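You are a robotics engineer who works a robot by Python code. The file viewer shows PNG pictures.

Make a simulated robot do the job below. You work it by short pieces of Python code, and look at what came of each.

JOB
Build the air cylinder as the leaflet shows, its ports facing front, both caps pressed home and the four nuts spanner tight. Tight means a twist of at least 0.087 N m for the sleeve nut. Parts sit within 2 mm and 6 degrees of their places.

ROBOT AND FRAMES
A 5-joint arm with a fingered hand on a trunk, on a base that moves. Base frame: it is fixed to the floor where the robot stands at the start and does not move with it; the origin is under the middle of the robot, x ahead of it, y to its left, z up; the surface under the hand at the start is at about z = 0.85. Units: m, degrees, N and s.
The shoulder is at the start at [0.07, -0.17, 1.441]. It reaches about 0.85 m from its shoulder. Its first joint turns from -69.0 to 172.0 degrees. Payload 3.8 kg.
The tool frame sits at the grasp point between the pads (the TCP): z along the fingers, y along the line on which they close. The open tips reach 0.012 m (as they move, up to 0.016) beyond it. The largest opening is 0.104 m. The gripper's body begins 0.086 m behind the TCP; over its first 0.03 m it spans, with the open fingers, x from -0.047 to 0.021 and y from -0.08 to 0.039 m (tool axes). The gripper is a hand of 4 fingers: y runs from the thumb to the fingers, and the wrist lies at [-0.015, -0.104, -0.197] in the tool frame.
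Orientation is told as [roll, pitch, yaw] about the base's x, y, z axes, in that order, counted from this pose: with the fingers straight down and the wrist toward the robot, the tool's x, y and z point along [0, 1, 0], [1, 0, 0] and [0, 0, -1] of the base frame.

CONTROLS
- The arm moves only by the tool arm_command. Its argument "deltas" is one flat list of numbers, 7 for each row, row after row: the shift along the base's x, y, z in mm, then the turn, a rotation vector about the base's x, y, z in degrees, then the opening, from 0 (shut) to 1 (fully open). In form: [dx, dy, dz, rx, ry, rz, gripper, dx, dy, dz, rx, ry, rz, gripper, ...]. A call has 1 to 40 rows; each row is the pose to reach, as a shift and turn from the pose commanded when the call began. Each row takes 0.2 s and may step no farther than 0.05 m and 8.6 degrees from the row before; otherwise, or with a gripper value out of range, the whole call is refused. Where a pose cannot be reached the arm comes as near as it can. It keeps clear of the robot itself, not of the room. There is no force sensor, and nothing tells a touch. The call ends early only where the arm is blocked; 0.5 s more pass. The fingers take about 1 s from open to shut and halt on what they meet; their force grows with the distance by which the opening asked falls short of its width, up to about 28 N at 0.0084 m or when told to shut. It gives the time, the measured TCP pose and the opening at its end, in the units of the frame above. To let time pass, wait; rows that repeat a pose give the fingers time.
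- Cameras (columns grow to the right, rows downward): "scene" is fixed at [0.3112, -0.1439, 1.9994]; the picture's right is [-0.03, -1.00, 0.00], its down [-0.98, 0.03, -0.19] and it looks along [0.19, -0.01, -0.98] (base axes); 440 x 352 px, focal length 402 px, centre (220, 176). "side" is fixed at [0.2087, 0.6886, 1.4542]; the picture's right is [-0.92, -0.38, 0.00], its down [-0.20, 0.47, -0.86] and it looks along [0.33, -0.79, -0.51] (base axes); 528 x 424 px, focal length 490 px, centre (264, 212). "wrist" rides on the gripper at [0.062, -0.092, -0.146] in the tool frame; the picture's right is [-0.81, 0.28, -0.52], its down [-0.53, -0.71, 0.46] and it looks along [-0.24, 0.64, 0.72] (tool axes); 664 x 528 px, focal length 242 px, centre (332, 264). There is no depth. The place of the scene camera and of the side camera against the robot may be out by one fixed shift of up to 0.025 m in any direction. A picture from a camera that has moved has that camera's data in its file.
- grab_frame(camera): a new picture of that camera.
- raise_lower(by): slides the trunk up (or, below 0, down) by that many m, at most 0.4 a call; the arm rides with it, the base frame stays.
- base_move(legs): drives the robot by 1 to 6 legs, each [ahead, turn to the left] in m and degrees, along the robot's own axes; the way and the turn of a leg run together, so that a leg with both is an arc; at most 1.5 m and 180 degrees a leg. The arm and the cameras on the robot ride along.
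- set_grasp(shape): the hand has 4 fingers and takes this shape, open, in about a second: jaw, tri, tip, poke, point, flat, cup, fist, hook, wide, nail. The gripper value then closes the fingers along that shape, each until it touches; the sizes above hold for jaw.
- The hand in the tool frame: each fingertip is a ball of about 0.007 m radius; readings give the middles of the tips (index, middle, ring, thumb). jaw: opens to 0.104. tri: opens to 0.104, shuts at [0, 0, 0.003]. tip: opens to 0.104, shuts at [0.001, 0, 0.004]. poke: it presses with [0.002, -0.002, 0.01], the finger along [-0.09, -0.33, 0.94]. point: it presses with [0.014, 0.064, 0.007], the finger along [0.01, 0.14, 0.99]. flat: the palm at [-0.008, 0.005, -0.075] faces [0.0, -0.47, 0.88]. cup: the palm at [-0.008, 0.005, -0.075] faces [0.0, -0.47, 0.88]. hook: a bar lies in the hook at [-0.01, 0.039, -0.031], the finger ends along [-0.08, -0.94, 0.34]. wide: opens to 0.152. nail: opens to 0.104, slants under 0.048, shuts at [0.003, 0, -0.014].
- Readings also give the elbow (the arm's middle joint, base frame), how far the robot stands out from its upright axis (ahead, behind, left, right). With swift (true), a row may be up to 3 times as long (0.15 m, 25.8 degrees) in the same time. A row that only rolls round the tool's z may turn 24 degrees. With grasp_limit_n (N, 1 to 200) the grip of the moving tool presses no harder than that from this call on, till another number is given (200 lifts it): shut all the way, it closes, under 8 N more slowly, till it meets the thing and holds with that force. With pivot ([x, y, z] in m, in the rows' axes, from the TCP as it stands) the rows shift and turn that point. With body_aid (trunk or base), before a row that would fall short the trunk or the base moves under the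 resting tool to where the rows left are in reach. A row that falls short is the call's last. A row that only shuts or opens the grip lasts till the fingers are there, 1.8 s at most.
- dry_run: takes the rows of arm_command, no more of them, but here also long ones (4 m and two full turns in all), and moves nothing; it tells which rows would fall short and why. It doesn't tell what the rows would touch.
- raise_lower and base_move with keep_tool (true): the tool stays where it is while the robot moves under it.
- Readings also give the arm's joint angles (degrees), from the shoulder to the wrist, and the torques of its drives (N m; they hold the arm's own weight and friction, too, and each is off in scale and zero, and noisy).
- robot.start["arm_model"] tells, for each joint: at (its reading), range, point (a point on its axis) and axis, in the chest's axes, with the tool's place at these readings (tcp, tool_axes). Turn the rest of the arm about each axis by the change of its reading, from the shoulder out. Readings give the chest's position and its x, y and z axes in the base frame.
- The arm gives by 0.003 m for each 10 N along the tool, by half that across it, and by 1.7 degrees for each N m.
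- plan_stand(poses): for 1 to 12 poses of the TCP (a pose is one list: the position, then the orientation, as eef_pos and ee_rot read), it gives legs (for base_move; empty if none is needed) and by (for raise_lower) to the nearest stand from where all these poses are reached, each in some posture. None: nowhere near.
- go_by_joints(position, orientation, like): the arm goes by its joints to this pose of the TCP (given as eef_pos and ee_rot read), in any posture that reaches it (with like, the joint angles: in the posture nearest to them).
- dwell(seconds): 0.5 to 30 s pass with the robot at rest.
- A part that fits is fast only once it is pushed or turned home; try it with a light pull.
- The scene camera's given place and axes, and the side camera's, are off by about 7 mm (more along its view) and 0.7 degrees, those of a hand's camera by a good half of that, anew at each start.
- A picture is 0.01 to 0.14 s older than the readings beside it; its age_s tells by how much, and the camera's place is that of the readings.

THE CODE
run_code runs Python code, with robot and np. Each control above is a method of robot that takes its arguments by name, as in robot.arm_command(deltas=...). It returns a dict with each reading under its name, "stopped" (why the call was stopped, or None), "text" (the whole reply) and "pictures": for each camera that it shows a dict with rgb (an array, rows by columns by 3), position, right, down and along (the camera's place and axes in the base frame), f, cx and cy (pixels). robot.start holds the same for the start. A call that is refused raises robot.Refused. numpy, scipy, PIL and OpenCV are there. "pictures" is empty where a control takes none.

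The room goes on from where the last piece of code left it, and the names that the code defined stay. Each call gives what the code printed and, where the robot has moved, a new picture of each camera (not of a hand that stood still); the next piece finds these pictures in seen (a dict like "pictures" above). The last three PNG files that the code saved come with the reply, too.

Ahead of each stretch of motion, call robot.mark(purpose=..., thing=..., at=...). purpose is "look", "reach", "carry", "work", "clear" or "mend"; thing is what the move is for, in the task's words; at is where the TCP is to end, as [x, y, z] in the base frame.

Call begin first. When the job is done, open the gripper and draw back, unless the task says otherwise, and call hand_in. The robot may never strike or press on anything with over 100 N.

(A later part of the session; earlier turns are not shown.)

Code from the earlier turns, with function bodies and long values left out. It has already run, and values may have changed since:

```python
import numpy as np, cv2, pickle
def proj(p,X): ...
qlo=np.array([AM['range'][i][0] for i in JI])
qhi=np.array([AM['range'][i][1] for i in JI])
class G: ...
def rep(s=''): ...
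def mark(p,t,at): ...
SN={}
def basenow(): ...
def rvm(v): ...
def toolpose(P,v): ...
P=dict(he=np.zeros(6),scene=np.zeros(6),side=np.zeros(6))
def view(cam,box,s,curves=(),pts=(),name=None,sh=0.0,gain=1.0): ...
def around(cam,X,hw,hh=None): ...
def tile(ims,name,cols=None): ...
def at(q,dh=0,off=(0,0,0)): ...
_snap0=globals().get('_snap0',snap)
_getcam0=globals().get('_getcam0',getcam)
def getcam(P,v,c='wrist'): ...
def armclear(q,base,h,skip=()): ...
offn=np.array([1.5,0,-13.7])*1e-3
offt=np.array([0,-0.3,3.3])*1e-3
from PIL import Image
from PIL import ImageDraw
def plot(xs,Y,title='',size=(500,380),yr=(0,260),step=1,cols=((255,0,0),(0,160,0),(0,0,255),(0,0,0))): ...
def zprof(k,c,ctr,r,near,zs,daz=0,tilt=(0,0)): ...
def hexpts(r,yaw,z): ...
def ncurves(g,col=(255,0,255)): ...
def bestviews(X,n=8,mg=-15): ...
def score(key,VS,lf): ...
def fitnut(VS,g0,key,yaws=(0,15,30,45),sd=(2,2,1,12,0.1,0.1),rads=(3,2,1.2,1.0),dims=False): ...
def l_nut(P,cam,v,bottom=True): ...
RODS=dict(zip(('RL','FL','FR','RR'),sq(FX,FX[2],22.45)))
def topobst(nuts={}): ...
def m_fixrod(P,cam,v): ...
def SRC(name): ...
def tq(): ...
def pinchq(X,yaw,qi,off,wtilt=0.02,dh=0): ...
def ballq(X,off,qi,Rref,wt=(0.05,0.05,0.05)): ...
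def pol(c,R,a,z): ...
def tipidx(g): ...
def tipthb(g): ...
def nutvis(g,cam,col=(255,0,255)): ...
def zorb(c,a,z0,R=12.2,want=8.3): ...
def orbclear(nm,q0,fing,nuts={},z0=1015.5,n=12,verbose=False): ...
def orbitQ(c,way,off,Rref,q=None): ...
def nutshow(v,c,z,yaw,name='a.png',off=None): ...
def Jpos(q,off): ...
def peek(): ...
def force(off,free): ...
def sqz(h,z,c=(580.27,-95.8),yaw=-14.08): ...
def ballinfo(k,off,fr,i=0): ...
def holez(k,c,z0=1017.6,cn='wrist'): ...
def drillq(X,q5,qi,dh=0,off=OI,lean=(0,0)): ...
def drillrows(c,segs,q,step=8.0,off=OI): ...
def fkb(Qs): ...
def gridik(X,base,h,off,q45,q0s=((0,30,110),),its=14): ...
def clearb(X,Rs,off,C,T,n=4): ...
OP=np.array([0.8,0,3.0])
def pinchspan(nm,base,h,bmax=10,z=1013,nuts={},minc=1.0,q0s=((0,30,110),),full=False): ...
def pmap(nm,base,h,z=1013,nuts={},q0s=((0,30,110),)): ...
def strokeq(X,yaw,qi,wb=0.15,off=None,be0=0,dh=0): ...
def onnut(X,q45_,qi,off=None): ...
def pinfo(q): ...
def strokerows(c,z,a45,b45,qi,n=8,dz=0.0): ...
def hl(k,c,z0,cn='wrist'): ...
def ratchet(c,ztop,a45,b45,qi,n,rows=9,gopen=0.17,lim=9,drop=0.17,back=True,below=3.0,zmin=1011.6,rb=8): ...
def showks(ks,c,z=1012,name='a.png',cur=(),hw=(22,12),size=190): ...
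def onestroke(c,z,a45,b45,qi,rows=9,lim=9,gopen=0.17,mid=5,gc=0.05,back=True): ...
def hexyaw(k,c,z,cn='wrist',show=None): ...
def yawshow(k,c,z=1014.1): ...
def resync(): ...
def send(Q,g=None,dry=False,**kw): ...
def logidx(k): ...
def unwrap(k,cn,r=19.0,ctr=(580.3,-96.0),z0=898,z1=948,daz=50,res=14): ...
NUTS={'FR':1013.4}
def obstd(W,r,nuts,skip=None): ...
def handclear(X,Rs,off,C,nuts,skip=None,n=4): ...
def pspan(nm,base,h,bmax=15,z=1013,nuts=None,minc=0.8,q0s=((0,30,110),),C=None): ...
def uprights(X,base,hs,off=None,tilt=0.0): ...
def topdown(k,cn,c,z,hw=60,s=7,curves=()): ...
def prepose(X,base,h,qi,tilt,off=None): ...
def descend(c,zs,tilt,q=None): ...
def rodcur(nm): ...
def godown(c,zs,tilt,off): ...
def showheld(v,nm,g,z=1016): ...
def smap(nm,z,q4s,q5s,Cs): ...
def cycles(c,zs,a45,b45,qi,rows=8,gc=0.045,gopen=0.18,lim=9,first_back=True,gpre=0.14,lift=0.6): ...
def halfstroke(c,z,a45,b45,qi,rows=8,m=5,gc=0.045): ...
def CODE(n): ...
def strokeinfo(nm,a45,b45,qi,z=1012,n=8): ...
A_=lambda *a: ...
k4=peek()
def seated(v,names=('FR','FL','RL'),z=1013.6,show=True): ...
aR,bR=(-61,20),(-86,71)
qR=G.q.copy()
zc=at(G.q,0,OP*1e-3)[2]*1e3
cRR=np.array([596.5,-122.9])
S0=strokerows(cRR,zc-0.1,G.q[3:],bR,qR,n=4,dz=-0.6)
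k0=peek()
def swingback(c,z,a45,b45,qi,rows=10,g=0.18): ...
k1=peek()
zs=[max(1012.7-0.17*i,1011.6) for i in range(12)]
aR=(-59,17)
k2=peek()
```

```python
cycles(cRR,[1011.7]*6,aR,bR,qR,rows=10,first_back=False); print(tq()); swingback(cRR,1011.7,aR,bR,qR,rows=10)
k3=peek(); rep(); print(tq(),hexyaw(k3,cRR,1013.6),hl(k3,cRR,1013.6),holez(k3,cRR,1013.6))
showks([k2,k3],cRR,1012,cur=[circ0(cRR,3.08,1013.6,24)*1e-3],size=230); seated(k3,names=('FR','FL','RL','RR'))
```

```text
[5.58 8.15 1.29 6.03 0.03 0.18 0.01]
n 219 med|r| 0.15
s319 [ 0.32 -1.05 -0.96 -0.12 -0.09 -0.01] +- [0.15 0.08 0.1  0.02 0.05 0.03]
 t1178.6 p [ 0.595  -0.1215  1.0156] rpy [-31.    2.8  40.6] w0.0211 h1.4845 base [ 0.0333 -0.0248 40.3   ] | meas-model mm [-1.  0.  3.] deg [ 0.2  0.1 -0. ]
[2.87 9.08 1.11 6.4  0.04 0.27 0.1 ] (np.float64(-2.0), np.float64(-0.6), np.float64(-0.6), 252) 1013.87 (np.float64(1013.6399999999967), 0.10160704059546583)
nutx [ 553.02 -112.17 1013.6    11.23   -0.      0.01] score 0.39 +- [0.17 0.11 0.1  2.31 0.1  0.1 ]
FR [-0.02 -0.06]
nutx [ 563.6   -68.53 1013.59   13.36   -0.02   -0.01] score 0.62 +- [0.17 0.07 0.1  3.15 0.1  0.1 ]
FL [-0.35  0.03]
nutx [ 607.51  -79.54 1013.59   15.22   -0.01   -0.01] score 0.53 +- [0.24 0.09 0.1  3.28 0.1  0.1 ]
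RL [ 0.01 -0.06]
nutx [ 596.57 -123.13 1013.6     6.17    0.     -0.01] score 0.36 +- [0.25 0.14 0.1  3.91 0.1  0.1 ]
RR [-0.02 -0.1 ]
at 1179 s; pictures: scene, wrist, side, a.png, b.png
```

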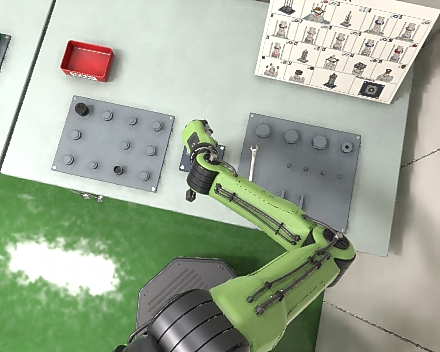

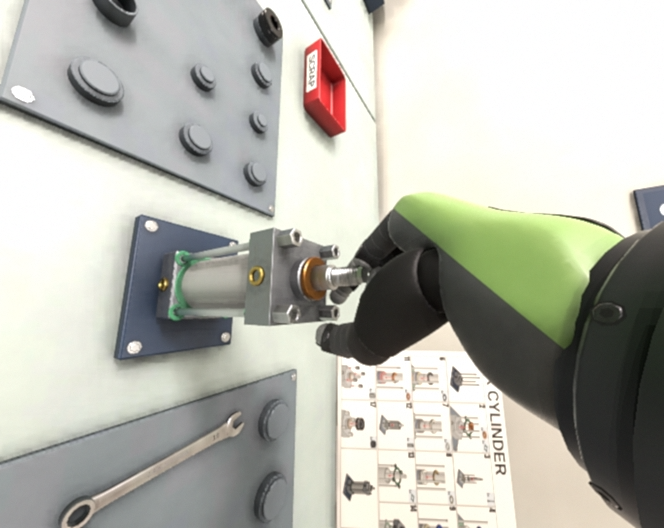

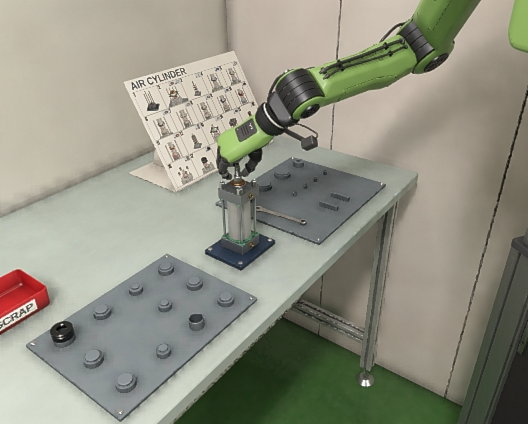

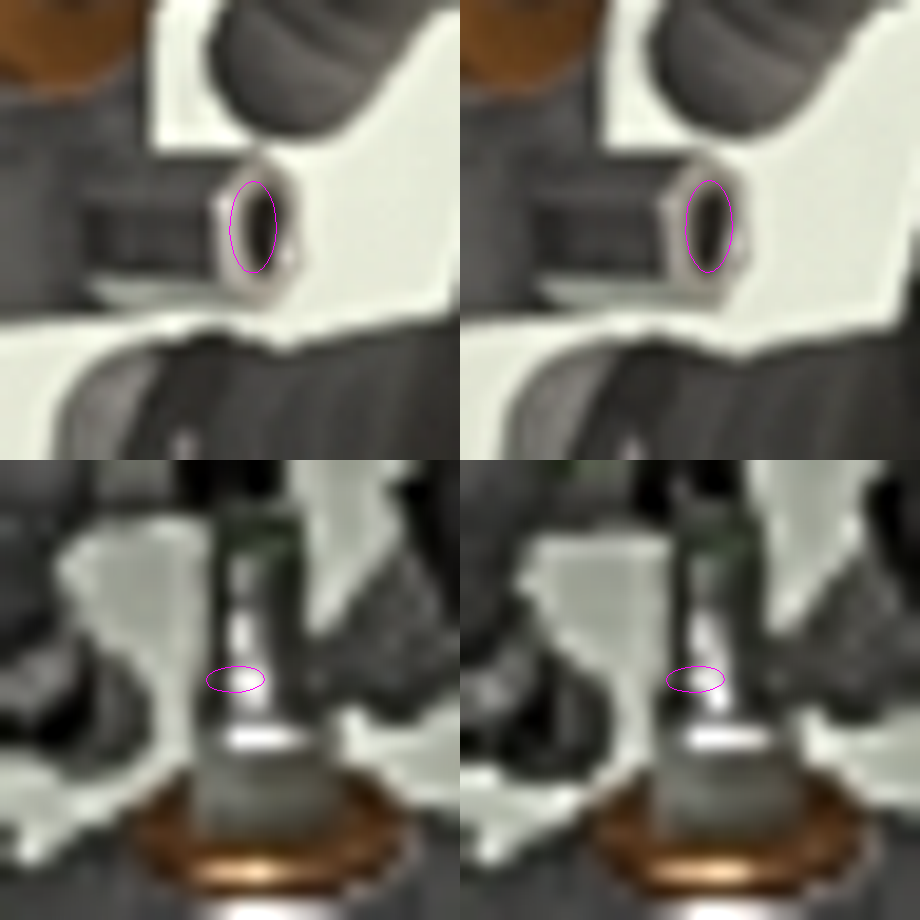

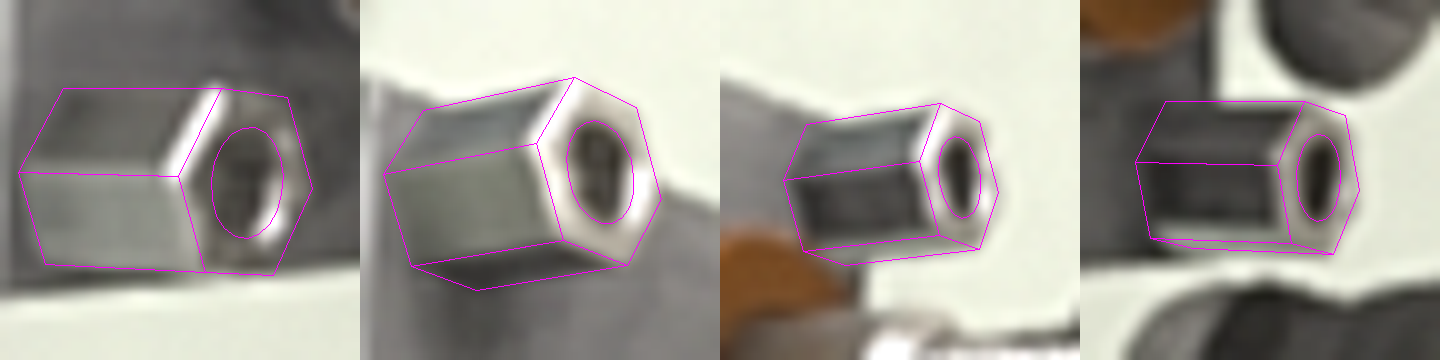

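```python
cycles(cRR,[1011.7]*1,aR,bR,qR,rows=10,first_back=False); print(tq()); swingback(cRR,1011.7,aR,bR,qR,rows=10)
k4=peek(); rep(); print(tq(),hexyaw(k4,cRR,1013.6),hl(k4,cRR,1013.6),holez(k4,cRR,1013.6))
showks([k2,k3,k4],cRR,1012,cur=[circ0(cRR,3.08,1013.6,24)*1e-3],size=230)
```

```text
STOPPED: stopped in row 12: the arm was blocked; the commanded pose is now the measured one
Traceback (most recent call last):
  File "code505", line 1, in <module>
    cycles(cRR,[1011.7]*1,aR,bR,qR,rows=10,first_back=False); print(tq()); swingback(cRR,1011.7,aR,bR,qR,rows=10)
    ~~~~~~^^^^^^^^^^^^^^^^^^^^^^^^^^^^^^^^^^^^^^^^^^^^^^^^^^
RuntimeError: HALT: stopped in row 12: the arm was blocked; the commanded pose is now the measured one |
at 1182 s; pictures: scene, wrist, side
```

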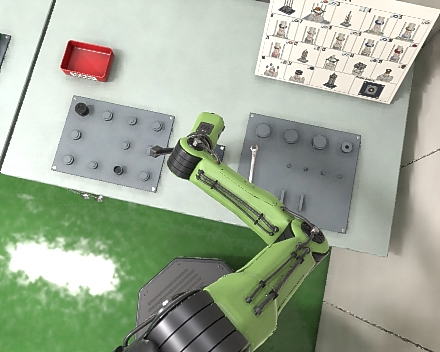

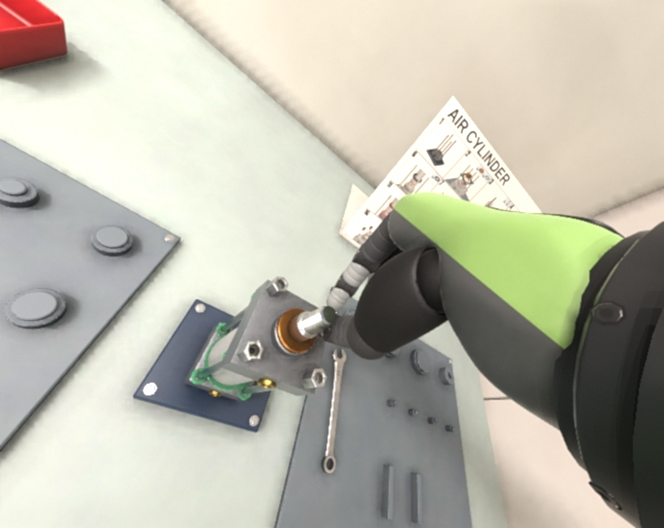

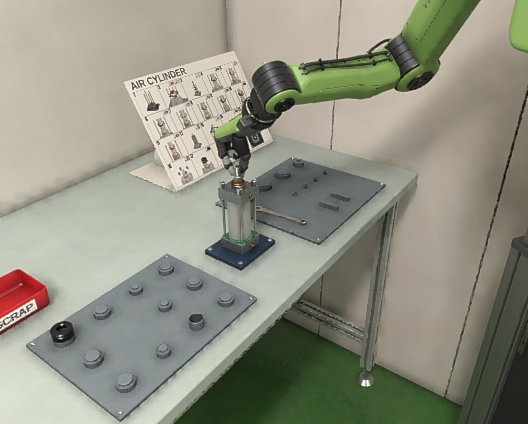

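```python
rep(); print(G.r['text'][:700]); print(tq(),G.g,G.w,np.array(G.r['fingertips'])[[0,3]]*1e3); print(at(G.q,0,OP*1e-3)*1e3,pinfo(G.q),G.q)
k=peek(); p,R=toolpose(P,k); T=np.array(G.r['fingertips'])*1e3; Wt=p*1e3+T@R.T; print(Wt.round(1))
```

```text
t1182.3 p [ 0.5957 -0.1209  1.0191] rpy [ -6.1  -1.1 -19.1] w0.0124 h1.4845 base [ 0.0333 -0.0248 40.3   ] | meas-model mm [ 0.6 -0.8  3.7] deg [-0.3  0.1 -0. ]
time: 1182.3
eef_pos: [0.5957, -0.1209, 1.0191]
ee_rot: [-6.1, -1.1, -19.1]
width: 0.0124
shape: tip
fingertips: [[0.001, 0.011, 0.004], [-0.009, -0.0017, -0.0499], [-0.0258, -0.0055, -0.0565], [0.0004, -0.0138, 0.0019]]
joint angles: [-13.0, 38.9, 0.0, 110.0, 0.0, -85.6, 70.1]
joint torques: [4.81, 8.12, 1.05, 5.6, 0.05, 0.15, -0.01]
elbow: [0.3102, -0.2949, 1.222]
joints allow a turn about the tool's z of: [0.0, 0.0]
trunk travel left (down, up): [-0.941, -0.001]
robot x, y, heading: [0.0333, -0.0248, 40.3]
stands out: [0.418, 0.272, 0.309, 0.482]
chest position: [0.0316, -0.0266, 1.4881]
chest axes: [[0.7652, 0.6438, -0.0002], [-0.6438, 0.7652, 0.0001], [0.0003, 0.0001, 1.0]]
stopped in r
[ 4.81  8.12  1.05  5.6   0.05  0.15 -0.01] 0.18 0.0124 [[  1.   11.    4. ]
 [  0.4 -13.8   1.9]]
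[ 595.3157 -120.2981 1014.4823] [-19.0921   0.9186  -6.0163] [-13.13  38.9  110.26 -85.55  70.4 ]
n 180 med|r| 0.12
s320 [ 0.11 -0.09  0.25 -0.06 -0.   -0.02] +- [0.13 0.11 0.15 0.03 0.05 0.04]
[[ 606.5 -124.1 1015.1]
 [ 592.2 -123.7 1069.6]
 [ 583.2 -137.5 1077.8]
 [ 582.9 -116.4 1016.8]]
at 1182 s; pictures: none, as the robot has not moved
```

```python
ims=[]
for k in ('s311','s310','s319','s300'):
    cam=getcam(P,k,'wrist')
    for X in ((485,-231,862),(605,-252,861)):
        d=np.linalg.norm(cam['position']*1e3-X); print(k,round(d))
        try: ims.append(view(cam,around(cam,np.array(X)*1e-3,24),9,sh=0.6))
        except Exception as e: print(e)
tile(ims,'a.png',cols=4)
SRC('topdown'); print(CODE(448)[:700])
```

```text
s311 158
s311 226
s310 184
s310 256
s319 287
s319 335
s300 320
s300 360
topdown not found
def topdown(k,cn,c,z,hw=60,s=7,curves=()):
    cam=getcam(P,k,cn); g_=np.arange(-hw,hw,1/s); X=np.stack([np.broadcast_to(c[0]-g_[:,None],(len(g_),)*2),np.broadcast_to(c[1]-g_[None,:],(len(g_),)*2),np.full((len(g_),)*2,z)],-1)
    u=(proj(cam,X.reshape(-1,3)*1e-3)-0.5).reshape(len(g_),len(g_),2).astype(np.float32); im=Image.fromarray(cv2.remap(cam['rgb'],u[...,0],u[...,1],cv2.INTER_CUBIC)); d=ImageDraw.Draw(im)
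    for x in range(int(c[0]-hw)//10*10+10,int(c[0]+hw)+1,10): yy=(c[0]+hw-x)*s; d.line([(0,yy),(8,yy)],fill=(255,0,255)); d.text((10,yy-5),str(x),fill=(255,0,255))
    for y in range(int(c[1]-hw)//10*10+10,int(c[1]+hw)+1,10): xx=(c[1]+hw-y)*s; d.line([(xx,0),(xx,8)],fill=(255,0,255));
at 1182 s; pictures: a.png
```

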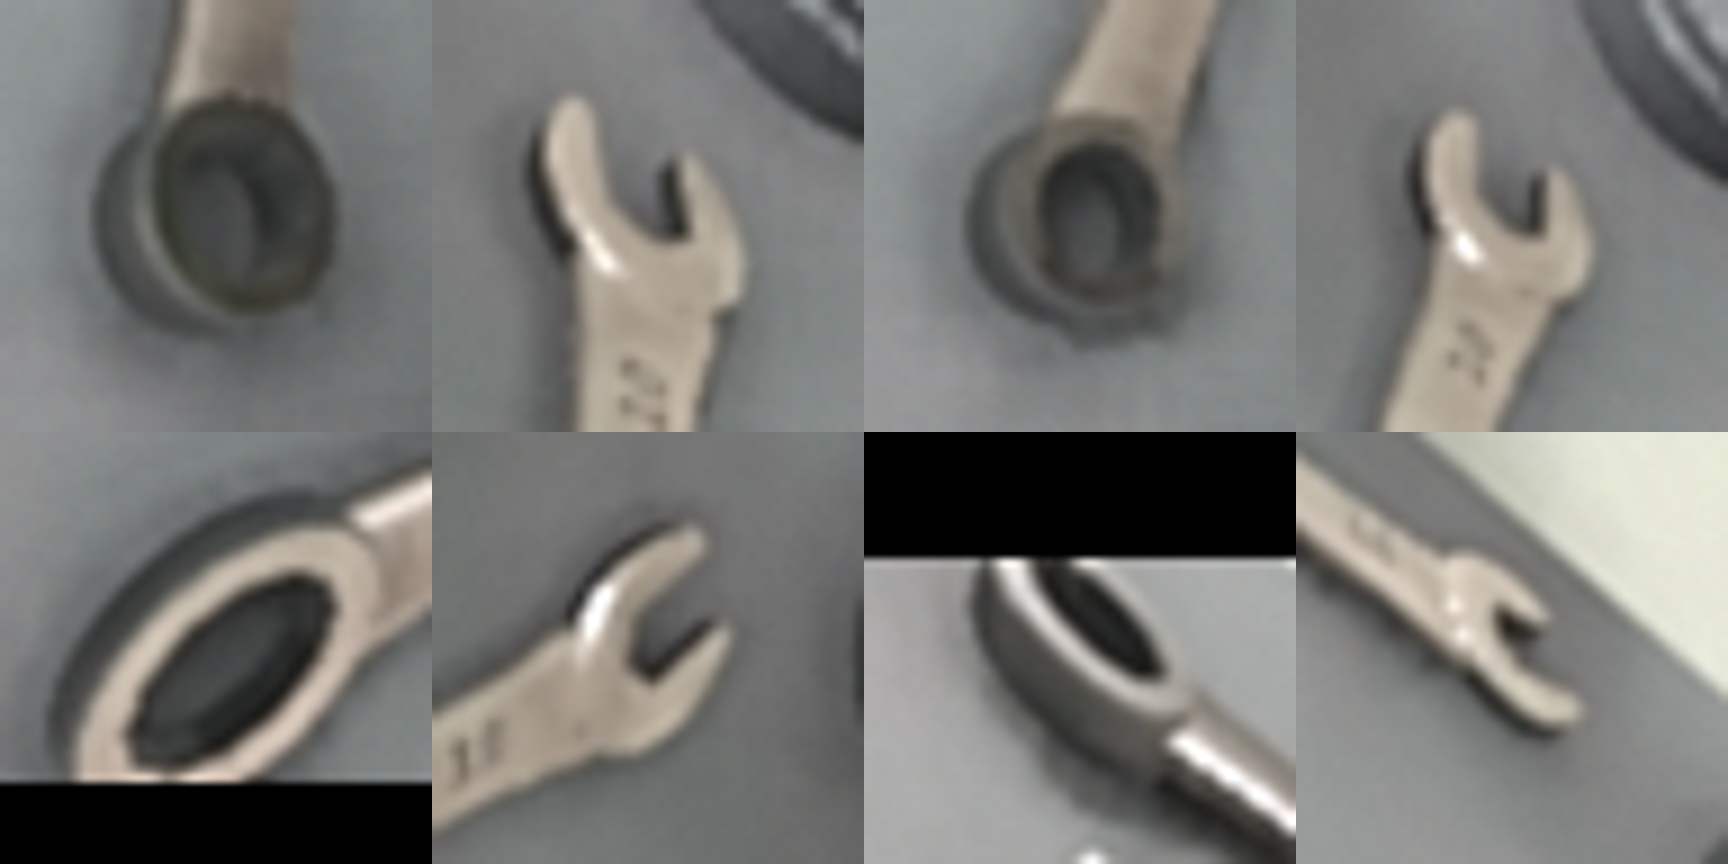

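```python
ims=[topdown(k,'wrist',(545,-241),863.5,hw=80,s=5) for k in ('s311','s310','s319')]
tile(ims,'a.png',cols=3)
cands=[]
for k in ['s%d'%i for i in range(1,G.n+1)]:
    try: cam=getcam(P,k,'wrist')
    except Exception: continue
    X=np.array([[485,-231,865],[605,-252,862]])*1e-3; u=proj(cam,X); d=np.linalg.norm(cam['position']-X,axis=1); fr=((X-cam['position'])@cam['along']>0.03).all()
    if fr and (u>8).all() and (u[:,0]<656).all() and (u[:,1]<520).all() and d.max()<0.34: cands.append((k,(d*1e3).round().tolist(),u.round().tolist(),(cam['position']*1e3).round().tolist()))
for c in cands: print(c)
```

```text
('s9', [176.0, 189.0], [[54.0, 62.0], [247.0, 255.0]], [513.0, -336.0, 1003.0])
('s10', [174.0, 187.0], [[55.0, 56.0], [249.0, 253.0]], [513.0, -336.0, 1001.0])
('s11', [174.0, 187.0], [[56.0, 57.0], [250.0, 253.0]], [513.0, -336.0, 1001.0])
('s14', [166.0, 179.0], [[58.0, 43.0], [258.0, 252.0]], [513.0, -335.0, 991.0])
('s15', [302.0, 287.0], [[175.0, 175.0], [282.0, 239.0]], [554.0, -432.0, 1079.0])
('s16', [257.0, 238.0], [[175.0, 111.0], [307.0, 198.0]], [555.0, -431.0, 1010.0])
('s17', [257.0, 238.0], [[175.0, 110.0], [307.0, 198.0]], [554.0, -431.0, 1009.0])
('s18', [271.0, 254.0], [[174.0, 138.0], [297.0, 215.0]], [554.0, -431.0, 1035.0])
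('s19', [271.0, 254.0], [[174.0, 137.0], [297.0, 214.0]], [555.0, -431.0, 1034.0])
('s40', [335.0, 340.0], [[581.0, 498.0], [516.0, 344.0]], [590.0, 66.0, 980.0])
('s92', [151.0, 231.0], [[334.0, 516.0], [468.0, 418.0]], [419.0, -246.0, 1000.0])
('s93', [153.0, 232.0], [[329.0, 518.0], [465.0, 421.0]], [420.0, -247.0, 1003.0])
('s136', [313.0, 282.0], [[437.0, 516.0], [405.0, 363.0]], [660.0, -42.0, 1041.0])
('s178', [257.0, 220.0], [[106.0, 229.0], [256.0, 291.0]], [600.0, -380.0, 1041.0])
('s179', [236.0, 195.0], [[95.0, 196.0], [263.0, 269.0]], [599.0, -378.0, 1010.0])
('s180', [236.0, 195.0], [[95.0, 195.0], [263.0, 269.0]], [599.0, -379.0, 1010.0])
('s181', [262.0, 226.0], [[108.0, 236.0], [254.0, 296.0]], [599.0, -379.0, 1049.0])
('s219', [194.0, 232.0], [[234.0, 336.0], [99.0, 219.0]], [495.0, -172.0, 1050.0])
('s220', [154.0, 186.0], [[257.0, 335.0], [34.0, 213.0]], [513.0, -184.0, 1009.0])
('s221', [178.0, 214.0], [[243.0, 337.0], [75.0, 221.0]], [503.0, -177.0, 1034.0])
('s310', [181.0, 256.0], [[261.0, 300.0], [298.0, 193.0]], [429.0, -152.0, 1018.0])
('s311', [155.0, 225.0], [[284.0, 303.0], [294.0, 166.0]], [454.0, -144.0, 990.0])
('s312', [227.0, 280.0], [[227.0, 324.0], [247.0, 210.0]], [455.0, -143.0, 1072.0])
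('s318', [285.0, 334.0], [[74.0, 515.0], [233.0, 425.0]], [450.0, -83.0, 1105.0])
('s319', [285.0, 335.0], [[79.0, 515.0], [235.0, 425.0]], [450.0, -82.0, 1105.0])
at 1182 s; pictures: none, as the robot has not moved
```

```python
def strip(k,z,c=(545,-241.5),az=-9.9,L=80,Wd=16,s=10,curves=()):
    cam=getcam(P,k,'wrist'); e=np.array([np.cos(np.radians(az)),np.sin(np.radians(az))]); n=np.array([-e[1],e[0]])
    a=np.arange(-L,L,1/s); b=np.arange(Wd,-Wd,-1/s); XY=np.array(c)+a[None,:,None]*e+b[:,None,None]*n; X=np.concatenate([XY,np.full(XY.shape[:2]+(1,),z)],-1)
    u=(proj(cam,X.reshape(-1,3)*1e-3)-0.5).reshape(len(b),len(a),2).astype(np.float32); im=Image.fromarray(cv2.remap(cam['rgb'],u[...,0],u[...,1],cv2.INTER_CUBIC)); d=ImageDraw.Draw(im)
    for x in range(-L+10,L,10): d.line([((x+L)*s,0),((x+L)*s,8)],fill=(255,0,255)); d.text(((x+L)*s+2,8),str(x),fill=(255,0,255))
    for y in range(-10,11,5): d.line([(0,(Wd-y)*s),(10,(Wd-y)*s)],fill=(255,0,255)); d.line([(2*L*s-10,(Wd-y)*s),(2*L*s,(Wd-y)*s)],fill=(255,0,255))
    d.text((14,14),k,fill=(255,255,0)); return im
tile([strip(k,863.5) for k in ('s311','s220','s14','s92')],'a.png',cols=1)
```

```text
at 1182 s; pictures: a.png
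```

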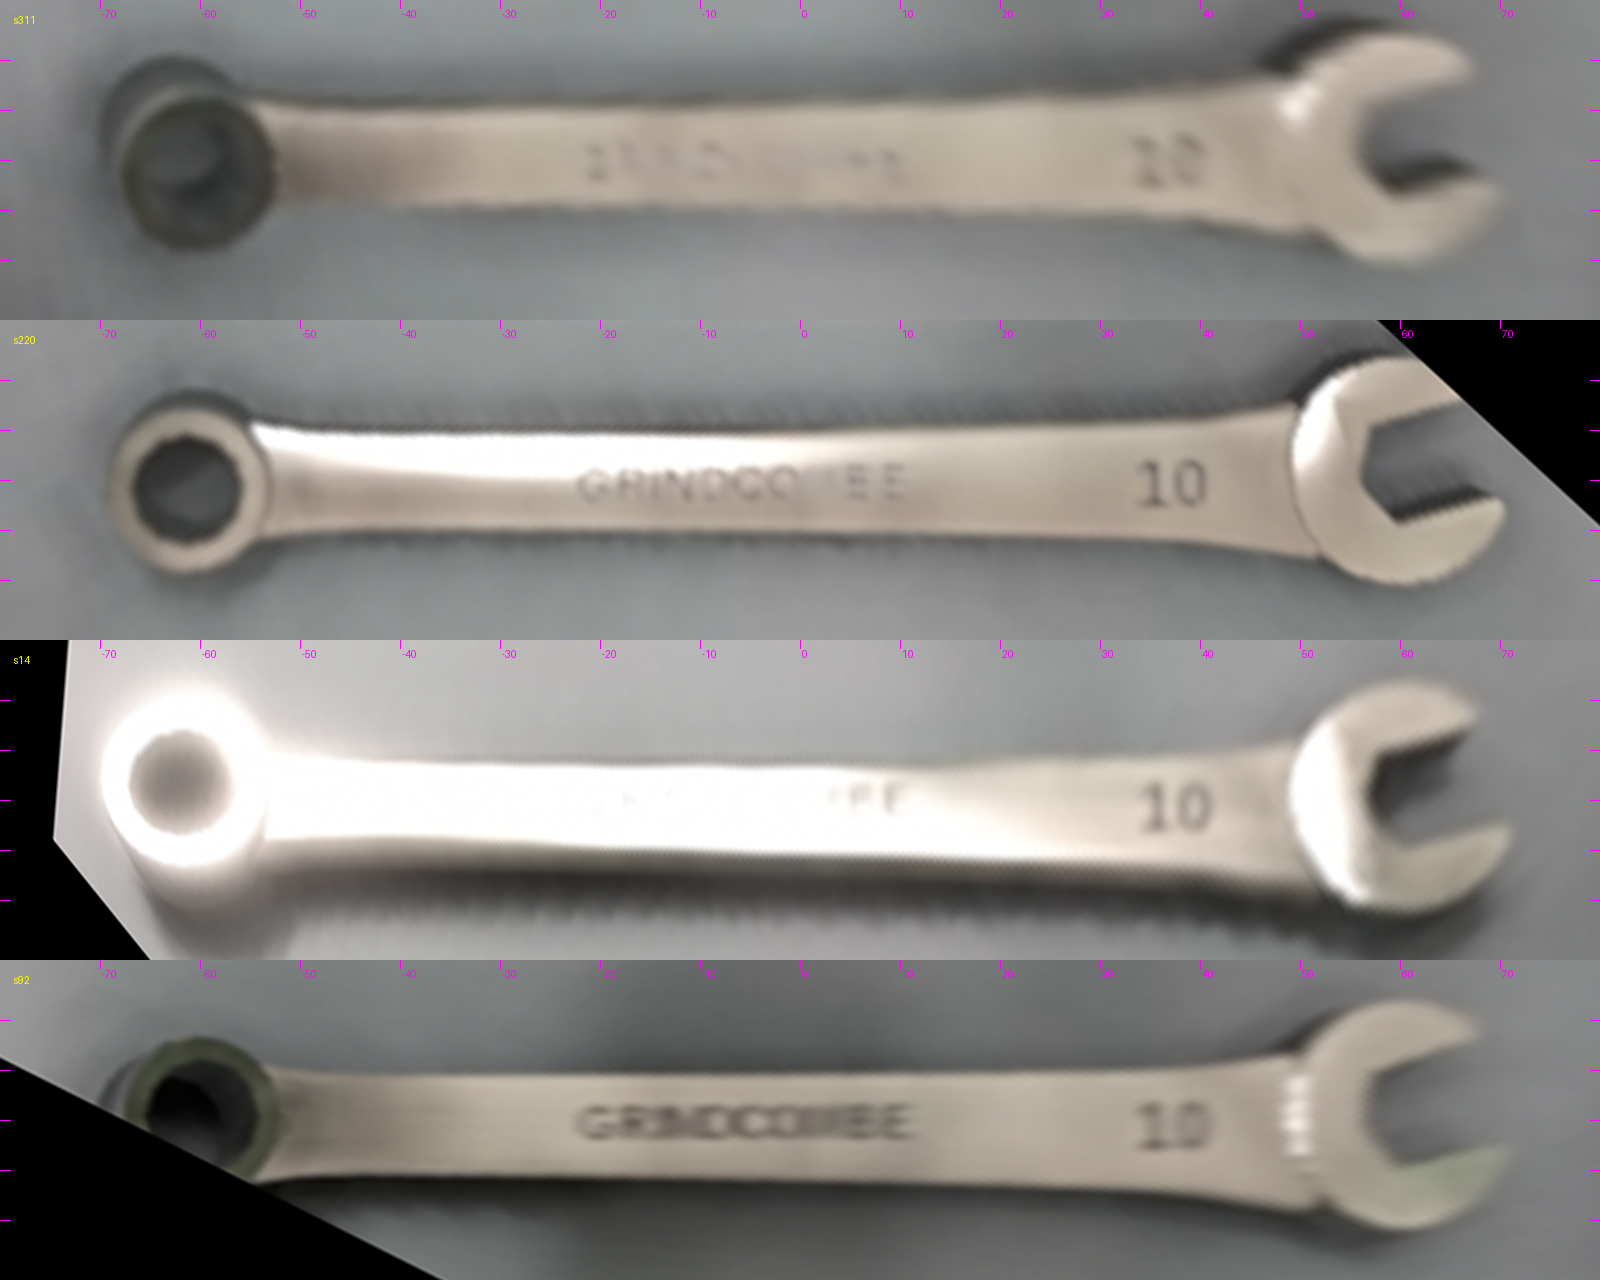

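```python
NUTS['RR']=1013.7; print(offn,offt)
eS=np.array([np.cos(np.radians(-9.9)),np.sin(np.radians(-9.9))]); RING0=np.array([545,-241.5])-61*eS; LS=64.5; cS=RING0+LS*eS; print(RING0,cS)
ON=np.array([2.5,0,-10.0])
bb=basenow()
for t in (0,-8,8):
    print('pick tilt',t,[(h,round(y),q.round().astype(int).tolist()) for h,y,q in uprights(np.r_[cS,862.2],bb,(1.34,1.36,1.38,1.40,1.42,1.44,1.46,1.4845),off=ON,tilt=t)])
ORG=np.array([LS+2.5,0,-10.0])
for nm in RODS:
    for t in (0,-10,-20):
        print(nm,t,[(h,round(y),q.round().astype(int).tolist()) for h,y,q in uprights(np.r_[RODS[nm],1009],bb,(1.44,1.4845),off=ORG,tilt=t)])
```

```text
[ 0.0015  0.     -0.0137] [ 0.     -0.0003  0.0033]
[ 484.9083 -231.0123] [ 548.4479 -242.1018]
pick tilt 0 [(1.34, -13, [-56, 74, 111, -51, 118]), (1.36, -11, [-50, 65, 107, -48, 106]), (1.36, 56, [-56, 75, 87, 13, 62]), (1.38, -11, [-45, 58, 103, -47, 98]), (1.38, 38, [-52, 68, 90, -2, 70]), (1.4, 17, [-47, 59, 93, -19, 77]), (1.4, -17, [-40, 51, 100, -50, 95]), (1.42, 4, [-41, 52, 92, -29, 79]), (1.42, -46, [-27, 41, 96, -72, 105]), (1.44, 2, [-37, 47, 88, -29, 75]), (1.44, -66, [-18, 35, 87, -82, 114]), (1.46, 1, [-34, 43, 84, -27, 71]), (1.46, -77, [-12, 32, 79, -85, 120]), (1.4845, -87, [-6, 30, 69, -84, 125]), (1.4845, 1, [-30, 40, 77, -23, 66])]
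pick tilt -8 [(1.34, -1, [-54, 73, 111, -52, 102]), (1.36, 0, [-48, 64, 108, -49, 91]), (1.36, 70, [-57, 75, 87, 15, 47]), (1.38, -2, [-43, 57, 104, -49, 84]), (1.38, 51, [-52, 68, 91, 0, 54]), (1.4, 31, [-47, 59, 93, -17, 61]), (1.4, -14, [-36, 49, 101, -58, 84]), (1.42, 19, [-41, 52, 92, -26, 62]), (1.42, -44, [-23, 39, 94, -78, 95]), (1.44, 15, [-37, 47, 89, -27, 59]), (1.44, -60, [-16, 35, 85, -85, 102]), (1.46, 14, [-34, 43, 84, -25, 56]), (1.46, -70, [-10, 32, 77, -86, 107]), (1.4845, -79, [-4, 30, 66, -85, 112]), (1.4845, 14, [-30, 39, 77, -22, 51])]
pick tilt 8 [(1.34, -27, [-55, 71, 112, -54, 131]), (1.36, -27, [-48, 62, 108, -54, 121]), (1.36, 44, [-55, 74, 85, 14, 75]), (1.38, -32, [-42, 54, 105, -56, 115]), (1.38, 28, [-52, 67, 88, 1, 81]), (1.4, 14, [-47, 59, 90, -11, 85]), (1.4, -50, [-33, 45, 101, -69, 118]), (1.42, 3, [-43, 53, 89, -19, 86]), (1.42, -73, [-22, 37, 93, -83, 126]), (1.44, -2, [-38, 48, 86, -22, 84]), (1.44, -86, [-15, 34, 85, -88, 133]), (1.46, -4, [-35, 44, 81, -21, 81]), (1.46, -95, [-10, 31, 77, -88, 137]), (1.4845, -103, [-4, 29, 66, -87, 142]), (1.4845, -6, [-31, 40, 75, -19, 77])]
RL 0 [(1.44, -45, [-13, 38, 118, -104, 94]), (1.4845, -31, [-18, 39, 111, -85, 87])]
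RL -10 [(1.44, -36, [-9, 39, 116, -108, 78]), (1.4845, -21, [-15, 40, 110, -88, 70])]
RL -20 [(1.44, -14, [-10, 42, 115, -100, 56]), (1.4845, 1, [-14, 42, 109, -81, 48])]
FL 0 [(1.44, -32, [-22, 41, 125, -97, 90]), (1.4845, -18, [-27, 42, 117, -77, 82])]
FL -10 [(1.44, -23, [-18, 41, 124, -101, 74]), (1.4845, -8, [-23, 42, 117, -81, 66])]
FL -20 [(1.44, -2, [-18, 44, 123, -94, 53]), (1.4845, 13, [-22, 44, 116, -74, 45])]
FR 0 [(1.44, -53, [-22, 39, 126, -110, 106]), (1.4845, -30, [-32, 45, 119, -82, 97])]
FR -10 [(1.4845, -25, [-27, 43, 119, -91, 83])]
FR -20 [(1.44, -28, [-17, 42, 124, -112, 73]), (1.4845, 1, [-29, 49, 118, -80, 61])]
RR 0 [(1.44, 40, [-53, 91, 94, -4, 91]), (1.4845, -51, [-19, 38, 112, -98, 103])]
RR -10 [(1.44, 54, [-52, 93, 96, -6, 76]), (1.4845, -48, [-13, 37, 110, -106, 91])]
RR -20 [(1.44, 69, [-48, 91, 98, -5, 57]), (1.4845, -20, [-17, 43, 111, -95, 66])]
at 1182 s; pictures: none, as the robot has not moved
```

```python
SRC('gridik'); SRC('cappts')
QQ=np.array([(a,b) for a in np.arange(-112,113,3.) for b in np.arange(-20,171,3.)])
def levelset(X,base,h,off,bmax=3,tmax=3,t0=0):
    out=[]
    for Qs,ok,Rs in gridik(np.array(X,float),base,h,off,QQ):
        be=np.degrees(np.arcsin(Rs[:,2,1])); ya=np.degrees(np.arctan2(Rs[:,1,1],Rs[:,0,1])); ti=np.degrees(np.arctan2(Rs[:,2,0],-Rs[:,2,2]))
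        m=ok&(np.abs(be)<bmax)&(np.abs(ti-t0)<tmax); out.append((Qs[m],Rs[m],ya[m],be[m],ti[m]))
    return [np.concatenate([o[i] for o in out]) for i in range(5)]
def spans(y,gap=7):
    if not len(y): return []
    y=np.sort(y); cut=np.where(np.diff(y)>gap)[0]; return [(round(a),round(b)) for a,b in zip(y[np.r_[0,cut+1]],y[np.r_[cut,len(y)-1]])]
import time; t0=time.time()
for th in (0,20,40,60,80):
    b=np.array([bb[0],bb[1],th])
    print(th,{nm:spans(levelset(np.r_[RODS[nm],1009],b,1.4845,ORG)[2]) for nm in RODS})
print(time.time()-t0)
```

```text
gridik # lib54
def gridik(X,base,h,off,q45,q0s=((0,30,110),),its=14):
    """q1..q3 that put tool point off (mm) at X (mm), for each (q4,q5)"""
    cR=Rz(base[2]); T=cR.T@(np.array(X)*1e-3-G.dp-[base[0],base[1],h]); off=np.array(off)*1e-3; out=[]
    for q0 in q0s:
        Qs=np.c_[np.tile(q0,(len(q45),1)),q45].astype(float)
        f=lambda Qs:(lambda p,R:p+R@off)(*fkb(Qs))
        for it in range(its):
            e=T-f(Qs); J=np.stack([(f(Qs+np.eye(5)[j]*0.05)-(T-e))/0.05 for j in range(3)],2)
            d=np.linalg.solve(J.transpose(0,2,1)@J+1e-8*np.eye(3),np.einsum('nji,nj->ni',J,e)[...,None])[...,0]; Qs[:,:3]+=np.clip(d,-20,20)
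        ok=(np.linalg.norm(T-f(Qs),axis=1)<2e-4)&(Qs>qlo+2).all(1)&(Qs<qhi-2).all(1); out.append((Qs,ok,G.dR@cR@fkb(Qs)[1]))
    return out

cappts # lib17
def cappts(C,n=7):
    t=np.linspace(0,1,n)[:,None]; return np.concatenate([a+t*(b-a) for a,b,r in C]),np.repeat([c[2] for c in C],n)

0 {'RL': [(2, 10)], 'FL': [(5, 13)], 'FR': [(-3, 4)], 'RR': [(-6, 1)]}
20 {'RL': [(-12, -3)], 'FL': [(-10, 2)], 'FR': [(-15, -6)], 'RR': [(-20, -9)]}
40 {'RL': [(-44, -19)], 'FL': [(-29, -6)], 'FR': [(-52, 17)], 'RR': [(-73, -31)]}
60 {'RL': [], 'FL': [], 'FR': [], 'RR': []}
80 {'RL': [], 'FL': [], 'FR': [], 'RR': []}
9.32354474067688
at 1182 s; pictures: none, as the robot has not moved
```

```python
QQ=np.array([(a,b) for a in np.arange(-112,60,3.) for b in np.arange(10,165,3.)])
t0=time.time()
for th in (-20,-10,0,10,20,40):
    b=np.array([bb[0],bb[1],th])
    for h in (1.4845,1.44,1.40,1.36):
        print(th,h,{nm:spans(levelset(np.r_[RODS[nm],1009],b,h,ORG)[2]) for nm in RODS})
print(time.time()-t0)
```

```text
-20 1.4845 {'RL': [], 'FL': [], 'FR': [], 'RR': []}
-20 1.44 {'RL': [], 'FL': [], 'FR': [], 'RR': []}
-20 1.4 {'RL': [], 'FL': [], 'FR': [], 'RR': []}
-20 1.36 {'RL': [], 'FL': [], 'FR': [], 'RR': []}
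-10 1.4845 {'RL': [], 'FL': [], 'FR': [], 'RR': []}
-10 1.44 {'RL': [], 'FL': [], 'FR': [], 'RR': []}
-10 1.4 {'RL': [], 'FL': [], 'FR': [], 'RR': []}
-10 1.36 {'RL': [], 'FL': [], 'FR': [], 'RR': []}
0 1.4845 {'RL': [], 'FL': [], 'FR': [], 'RR': []}
0 1.44 {'RL': [], 'FL': [], 'FR': [], 'RR': []}
0 1.4 {'RL': [], 'FL': [], 'FR': [], 'RR': []}
0 1.36 {'RL': [], 'FL': [], 'FR': [], 'RR': []}
10 1.4845 {'RL': [(-4, 1)], 'FL': [(-1, 2)], 'FR': [(-8, -2)], 'RR': [(-12, -4)]}
10 1.44 {'RL': [(-4, 1)], 'FL': [(-4, 2)], 'FR': [(-10, -3)], 'RR': [(-15, -7)]}
10 1.4 {'RL': [(-7, 0)], 'FL': [(-4, 2)], 'FR': [(-11, -3)], 'RR': [(-15, -7)]}
10 1.36 {'RL': [(-8, 0)], 'FL': [(-4, 1)], 'FR': [(-14, -7)], 'RR': [(-17, -8)]}
20 1.4845 {'RL': [(-12, -3)], 'FL': [(-10, 2)], 'FR': [(-15, -6)], 'RR': [(-20, -9)]}
20 1.44 {'RL': [(-15, -6)], 'FL': [(-10, -1)], 'FR': [(-22, -9)], 'RR': [(-25, -13)]}
20 1.4 {'RL': [(-19, -7)], 'FL': [(-14, -4)], 'FR': [(-23, -13)], 'RR': [(-28, -16)]}
20 1.36 {'RL': [(-20, -11)], 'FL': [(-15, -7)], 'FR': [(-28, -18)], 'RR': [(-30, -20)]}
40 1.4845 {'RL': [(-44, -19)], 'FL': [(-29, -6)], 'FR': [(-52, 17)], 'RR': [(-73, -31)]}
40 1.44 {'RL': [(-56, -34)], 'FL': [(-43, -21)], 'FR': [(-60, -36), (-7, -4), (53, 58)], 'RR': [(-61, -53), (-8, -5)]}
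40 1.4 {'RL': [(-48, -43)], 'FL': [(-44, -31)], 'FR': [], 'RR': []}
40 1.36 {'RL': [], 'FL': [], 'FR': [], 'RR': []}
35.21853160858154
at 1182 s; pictures: none, as the robot has not moved
```

```python
for th in (-20,-10,0,10,20,30,40,50):
    b=np.array([bb[0],bb[1],th])
    print(th,{h:spans(levelset(np.r_[cS,862.2],b,h,ON,bmax=2,tmax=3)[2]) for h in (1.20,1.24,1.28,1.30,1.32,1.34,1.36,1.38,1.40,1.44)})
```

```text
-20 {1.2: [], 1.24: [], 1.28: [], 1.3: [], 1.32: [], 1.34: [], 1.36: [], 1.38: [], 1.4: [], 1.44: []}
-10 {1.2: [], 1.24: [], 1.28: [], 1.3: [], 1.32: [], 1.34: [], 1.36: [], 1.38: [], 1.4: [], 1.44: []}
0 {1.2: [(-18, -10)], 1.24: [(-17, -10)], 1.28: [(-16, -9)], 1.3: [(-16, -9)], 1.32: [(-16, -9)], 1.34: [(-13, -9)], 1.36: [(-13, -8)], 1.38: [(-14, -8)], 1.4: [(-13, -8)], 1.44: [(-14, -8)]}
10 {1.2: [(-33, -24)], 1.24: [(-28, -20)], 1.28: [(-27, -18)], 1.3: [(-23, -15)], 1.32: [(-23, -15)], 1.34: [(-20, -12)], 1.36: [(-20, -12)], 1.38: [(-17, -9)], 1.4: [(-17, -9)], 1.44: [(-15, -7)]}
20 {1.2: [(-48, -44)], 1.24: [(-50, -36)], 1.28: [(-44, -30)], 1.3: [(-39, -26)], 1.32: [(-35, -22)], 1.34: [(-32, -18)], 1.36: [(-28, -15)], 1.38: [(-25, -16)], 1.4: [(-25, -13)], 1.44: [(-17, -9)]}
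30 {1.2: [], 1.24: [], 1.28: [(77, 77), (92, 92)], 1.3: [(-77, -62), (4, 15)], 1.32: [(-85, -44)], 1.34: [(-91, -33)], 1.36: [(-99, -87), (-58, -22)], 1.38: [(-108, -95), (-43, -15)], 1.4: [(-119, -107), (-35, -13)], 1.44: [(-119, -115), (-25, -6)]}
40 {1.2: [], 1.24: [], 1.28: [], 1.3: [], 1.32: [], 1.34: [(-20, -8)], 1.36: [(-22, 1), (54, 59)], 1.38: [(-31, 13), (26, 31)], 1.4: [(-59, 29)], 1.44: [(-82, 15)]}
50 {1.2: [], 1.24: [], 1.28: [], 1.3: [], 1.32: [], 1.34: [], 1.36: [], 1.38: [], 1.4: [(-36, -22)], 1.44: [(-45, -25)]}
at 1182 s; pictures: none, as the robot has not moved
```

```python
QQ=np.array([(a,b) for a in np.arange(-112,60,3.) for b in np.arange(10,165,3.)])
for th in (36,43,46,49,52,55):
    b=np.array([bb[0],bb[1],th])
    for h in (1.4845,1.46):
        print(th,h,{nm:spans(levelset(np.r_[RODS[nm],1009],b,h,ORG)[2],gap=9) for nm in RODS})
ORM=np.array([-LS+2.5,0,-10.0])
print('-x end',{nm:spans(levelset(np.r_[RODS[nm],1009],bb,1.4845,ORM)[2],gap=9) for nm in RODS})
for th in (36,40,44,48):
    b=np.array([bb[0],bb[1],th])
    for t in (0,-5):
        q=np.array([-56,75,87,13,62.]); row=[]
        for h in (1.40,1.38,1.37,1.36,1.35,1.34,1.33,1.32,1.31):
            q2,cst,y=prepose(np.r_[cS,862.2],b,h,q,t,off=ON)
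            if cst<0.05:
                q=q2
                if 60<y<100: row.append((h,round(y),q.round().astype(int).tolist(),armclear(q,b,h)))
        print(th,t,row)
print(qlo,qhi)
```

```text
36 1.4845 {'RL': [(-34, -14)], 'FL': [(-22, -4)], 'FR': [(-35, -9)], 'RR': [(-47, -22)]}
36 1.46 {'RL': [(-36, -19)], 'FL': [(-29, -11)], 'FR': [(-42, -18)], 'RR': [(-55, -31)]}
43 1.4845 {'RL': [(-61, -25)], 'FL': [(-38, -3)], 'FR': [(-70, 42)], 'RR': [(-74, -44), (-1, 22)]}
43 1.46 {'RL': [(-65, -35)], 'FL': [(-49, -16), (19, 19)], 'FR': [(-64, -4), (61, 61)], 'RR': [(-67, -62), (-7, 0)]}
46 1.4845 {'RL': [(-72, -35)], 'FL': [(-61, 32)], 'FR': [(-69, 1), (58, 58)], 'RR': [(-5, 7), (32, 40)]}
46 1.46 {'RL': [(-63, -48), (4, 13)], 'FL': [(-59, -20), (-6, 8)], 'FR': [(-62, -54), (-16, -15)], 'RR': [(47, 47)]}
49 1.4845 {'RL': [(-68, -53), (1, 13), (36, 36)], 'FL': [(-67, 10)], 'FR': [(-64, -34), (-19, -10)], 'RR': [(-16, -11)]}
49 1.46 {'RL': [(-6, -6), (48, 54)], 'FL': [(-57, -39), (-7, -2)], 'FR': [(-20, -20)], 'RR': []}
52 1.4845 {'RL': [(-8, 2)], 'FL': [(-65, 0)], 'FR': [(-29, -19)], 'RR': [(-22, -22)]}
52 1.46 {'RL': [], 'FL': [(-16, -11)], 'FR': [], 'RR': []}
55 1.4845 {'RL': [(-9, -9)], 'FL': [(-18, -7)], 'FR': [(-32, -27)], 'RR': []}
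55 1.46 {'RL': [], 'FL': [], 'FR': [], 'RR': []}
-x end {'RL': [(-7, 8)], 'FL': [(-1, 17)], 'FR': [(-11, 11)], 'RR': [(-102, -102), (-22, -1)]}
36 0 []
36 -5 []
40 0 [(1.35, 64, [-58, 79, 85, 19, 59], (87, 'wrist', 'table')), (1.34, 72, [-60, 82, 84, 25, 55], (87, 'wrist', 'table')), (1.33, 81, [-62, 86, 82, 31, 51], (87, 'wrist', 'table')), (1.32, 90, [-64, 90, 80, 37, 47], (87, 'wrist', 'table'))]
40 -5 [(1.36, 64, [-56, 75, 87, 13, 53], (88, 'wrist', 'table')), (1.35, 73, [-58, 79, 86, 20, 49], (88, 'wrist', 'table')), (1.34, 81, [-60, 83, 84, 27, 45], (88, 'wrist', 'table')), (1.33, 90, [-62, 87, 82, 33, 41], (88, 'wrist', 'table'))]
44 0 [(1.37, 63, [-58, 73, 81, 21, 57], (87, 'wrist', 'table')), (1.36, 70, [-60, 76, 80, 26, 54], (87, 'wrist', 'table')), (1.35, 78, [-61, 79, 79, 31, 51], (87, 'wrist', 'table')), (1.34, 85, [-63, 83, 78, 36, 47], (87, 'wrist', 'table'))]
44 -5 [(1.38, 64, [-56, 70, 83, 16, 50], (88, 'wrist', 'table')), (1.37, 72, [-58, 73, 82, 22, 47], (88, 'wrist', 'table')), (1.36, 79, [-60, 76, 80, 27, 44], (88, 'wrist', 'table')), (1.35, 87, [-62, 80, 79, 32, 41], (88, 'wrist', 'table')), (1.34, 94, [-64, 83, 78, 37, 37], (88, 'wrist', 'table'))]
48 0 [(1.38, 68, [-59, 70, 76, 27, 53], (87, 'wrist', 'table')), (1.37, 74, [-61, 72, 75, 31, 50], (87, 'wrist', 'table')), (1.36, 81, [-63, 75, 75, 35, 47], (87, 'wrist', 'table'))]
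48 -5 [(1.4, 64, [-56, 64, 77, 19, 48], (88, 'wrist', 'table')), (1.38, 76, [-59, 70, 76, 27, 43], (88, 'wrist', 'table')), (1.37, 83, [-61, 73, 76, 32, 41], (88, 'wrist', 'table')), (1.36, 90, [-63, 76, 75, 36, 38], (88, 'wrist', 'table'))]
[ -66.  -23.    2. -115. -172.] [170. 147. 144. 115. 172.]
at 1182 s; pictures: none, as the robot has not moved
```

```python
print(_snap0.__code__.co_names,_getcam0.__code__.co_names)
cand=[k for k,v in globals().items() if isinstance(v,dict) and 's311' in v]; print(cand)
OB=globals()[cand[0]] if cand else None
for c in cand:
    o=globals()[c]['s311']
    if isinstance(o,dict): print(c,list(o.keys())); OB=globals()[c]
```

```text
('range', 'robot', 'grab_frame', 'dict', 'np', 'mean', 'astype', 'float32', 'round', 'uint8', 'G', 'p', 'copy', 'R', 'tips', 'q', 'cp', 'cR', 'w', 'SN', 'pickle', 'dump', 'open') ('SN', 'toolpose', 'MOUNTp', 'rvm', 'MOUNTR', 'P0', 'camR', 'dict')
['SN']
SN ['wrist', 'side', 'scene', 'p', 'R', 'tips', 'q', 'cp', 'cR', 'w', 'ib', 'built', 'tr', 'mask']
at 1182 s; pictures: none, as the robot has not moved
```

```python
L_=[(k,(o['tips'][[0,3]]*1e3).round().astype(int).tolist()) for k,o in SN.items() if -0.0155<o['tips'][0,2]<-0.011 and -0.0155<o['tips'][3,2]<-0.011]
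print([(k,t[0][1],t[1][1]) for k,t in L_])
ks=[k for k,t in L_]; sel=ks[::max(1,len(ks)//6)][:6]; ims=[]
for k in sel:
    cam=getcam(P,k,'wrist'); ims.append(view(cam,(285,245,395,375),4.5,sh=0.6,gain=1.3))
tile(ims,'a.png',cols=3); print(sel)
ims=[]
for k in sel:
    cam=getcam(P,k,'side'); p,R=toolpose(P,k); ims.append(view(cam,around(cam,p+R@np.array([0,0,-0.02]),32),7,sh=0.6,gain=1.3))
tile(ims,'b.png',cols=3)
```

```text
[('s37', 30, -30), ('s38', 28, -29), ('s39', 28, -29), ('s40', 19, -24), ('s41', 19, -21), ('s42', 19, -21), ('s43', 29, -28), ('s44', 29, -28), ('s109', 31, -31), ('s110', 31, -30), ('s111', 23, -24), ('s112', 23, -24), ('s113', 23, -24), ('s114', 23, -24), ('s115', 23, -24), ('s116', 23, -24), ('s117', 23, -25), ('s118', 23, -26), ('s119', 29, -31), ('s120', 80, -83), ('s121', 83, -83), ('s122', 83, -84), ('s123', 83, -84), ('s134', 82, -84), ('s135', 82, -83), ('s136', 82, -84), ('s137', 82, -82), ('s140', 24, -26), ('s141', 22, -26), ('s142', 22, -26), ('s143', 22, -26), ('s144', 22, -26), ('s145', 22, -26), ('s146', 29, -31), ('s157', 28, -28), ('s158', 28, -28), ('s159', 20, -22), ('s160', 20, -22), ('s161', 20, -22), ('s162', 20, -22), ('s163', 20, -22), ('s164', 20, -22), ('s165', 26, -26)]
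['s37', 's44', 's115', 's122', 's141', 's158']
at 1182 s; pictures: a.png, b.png
```

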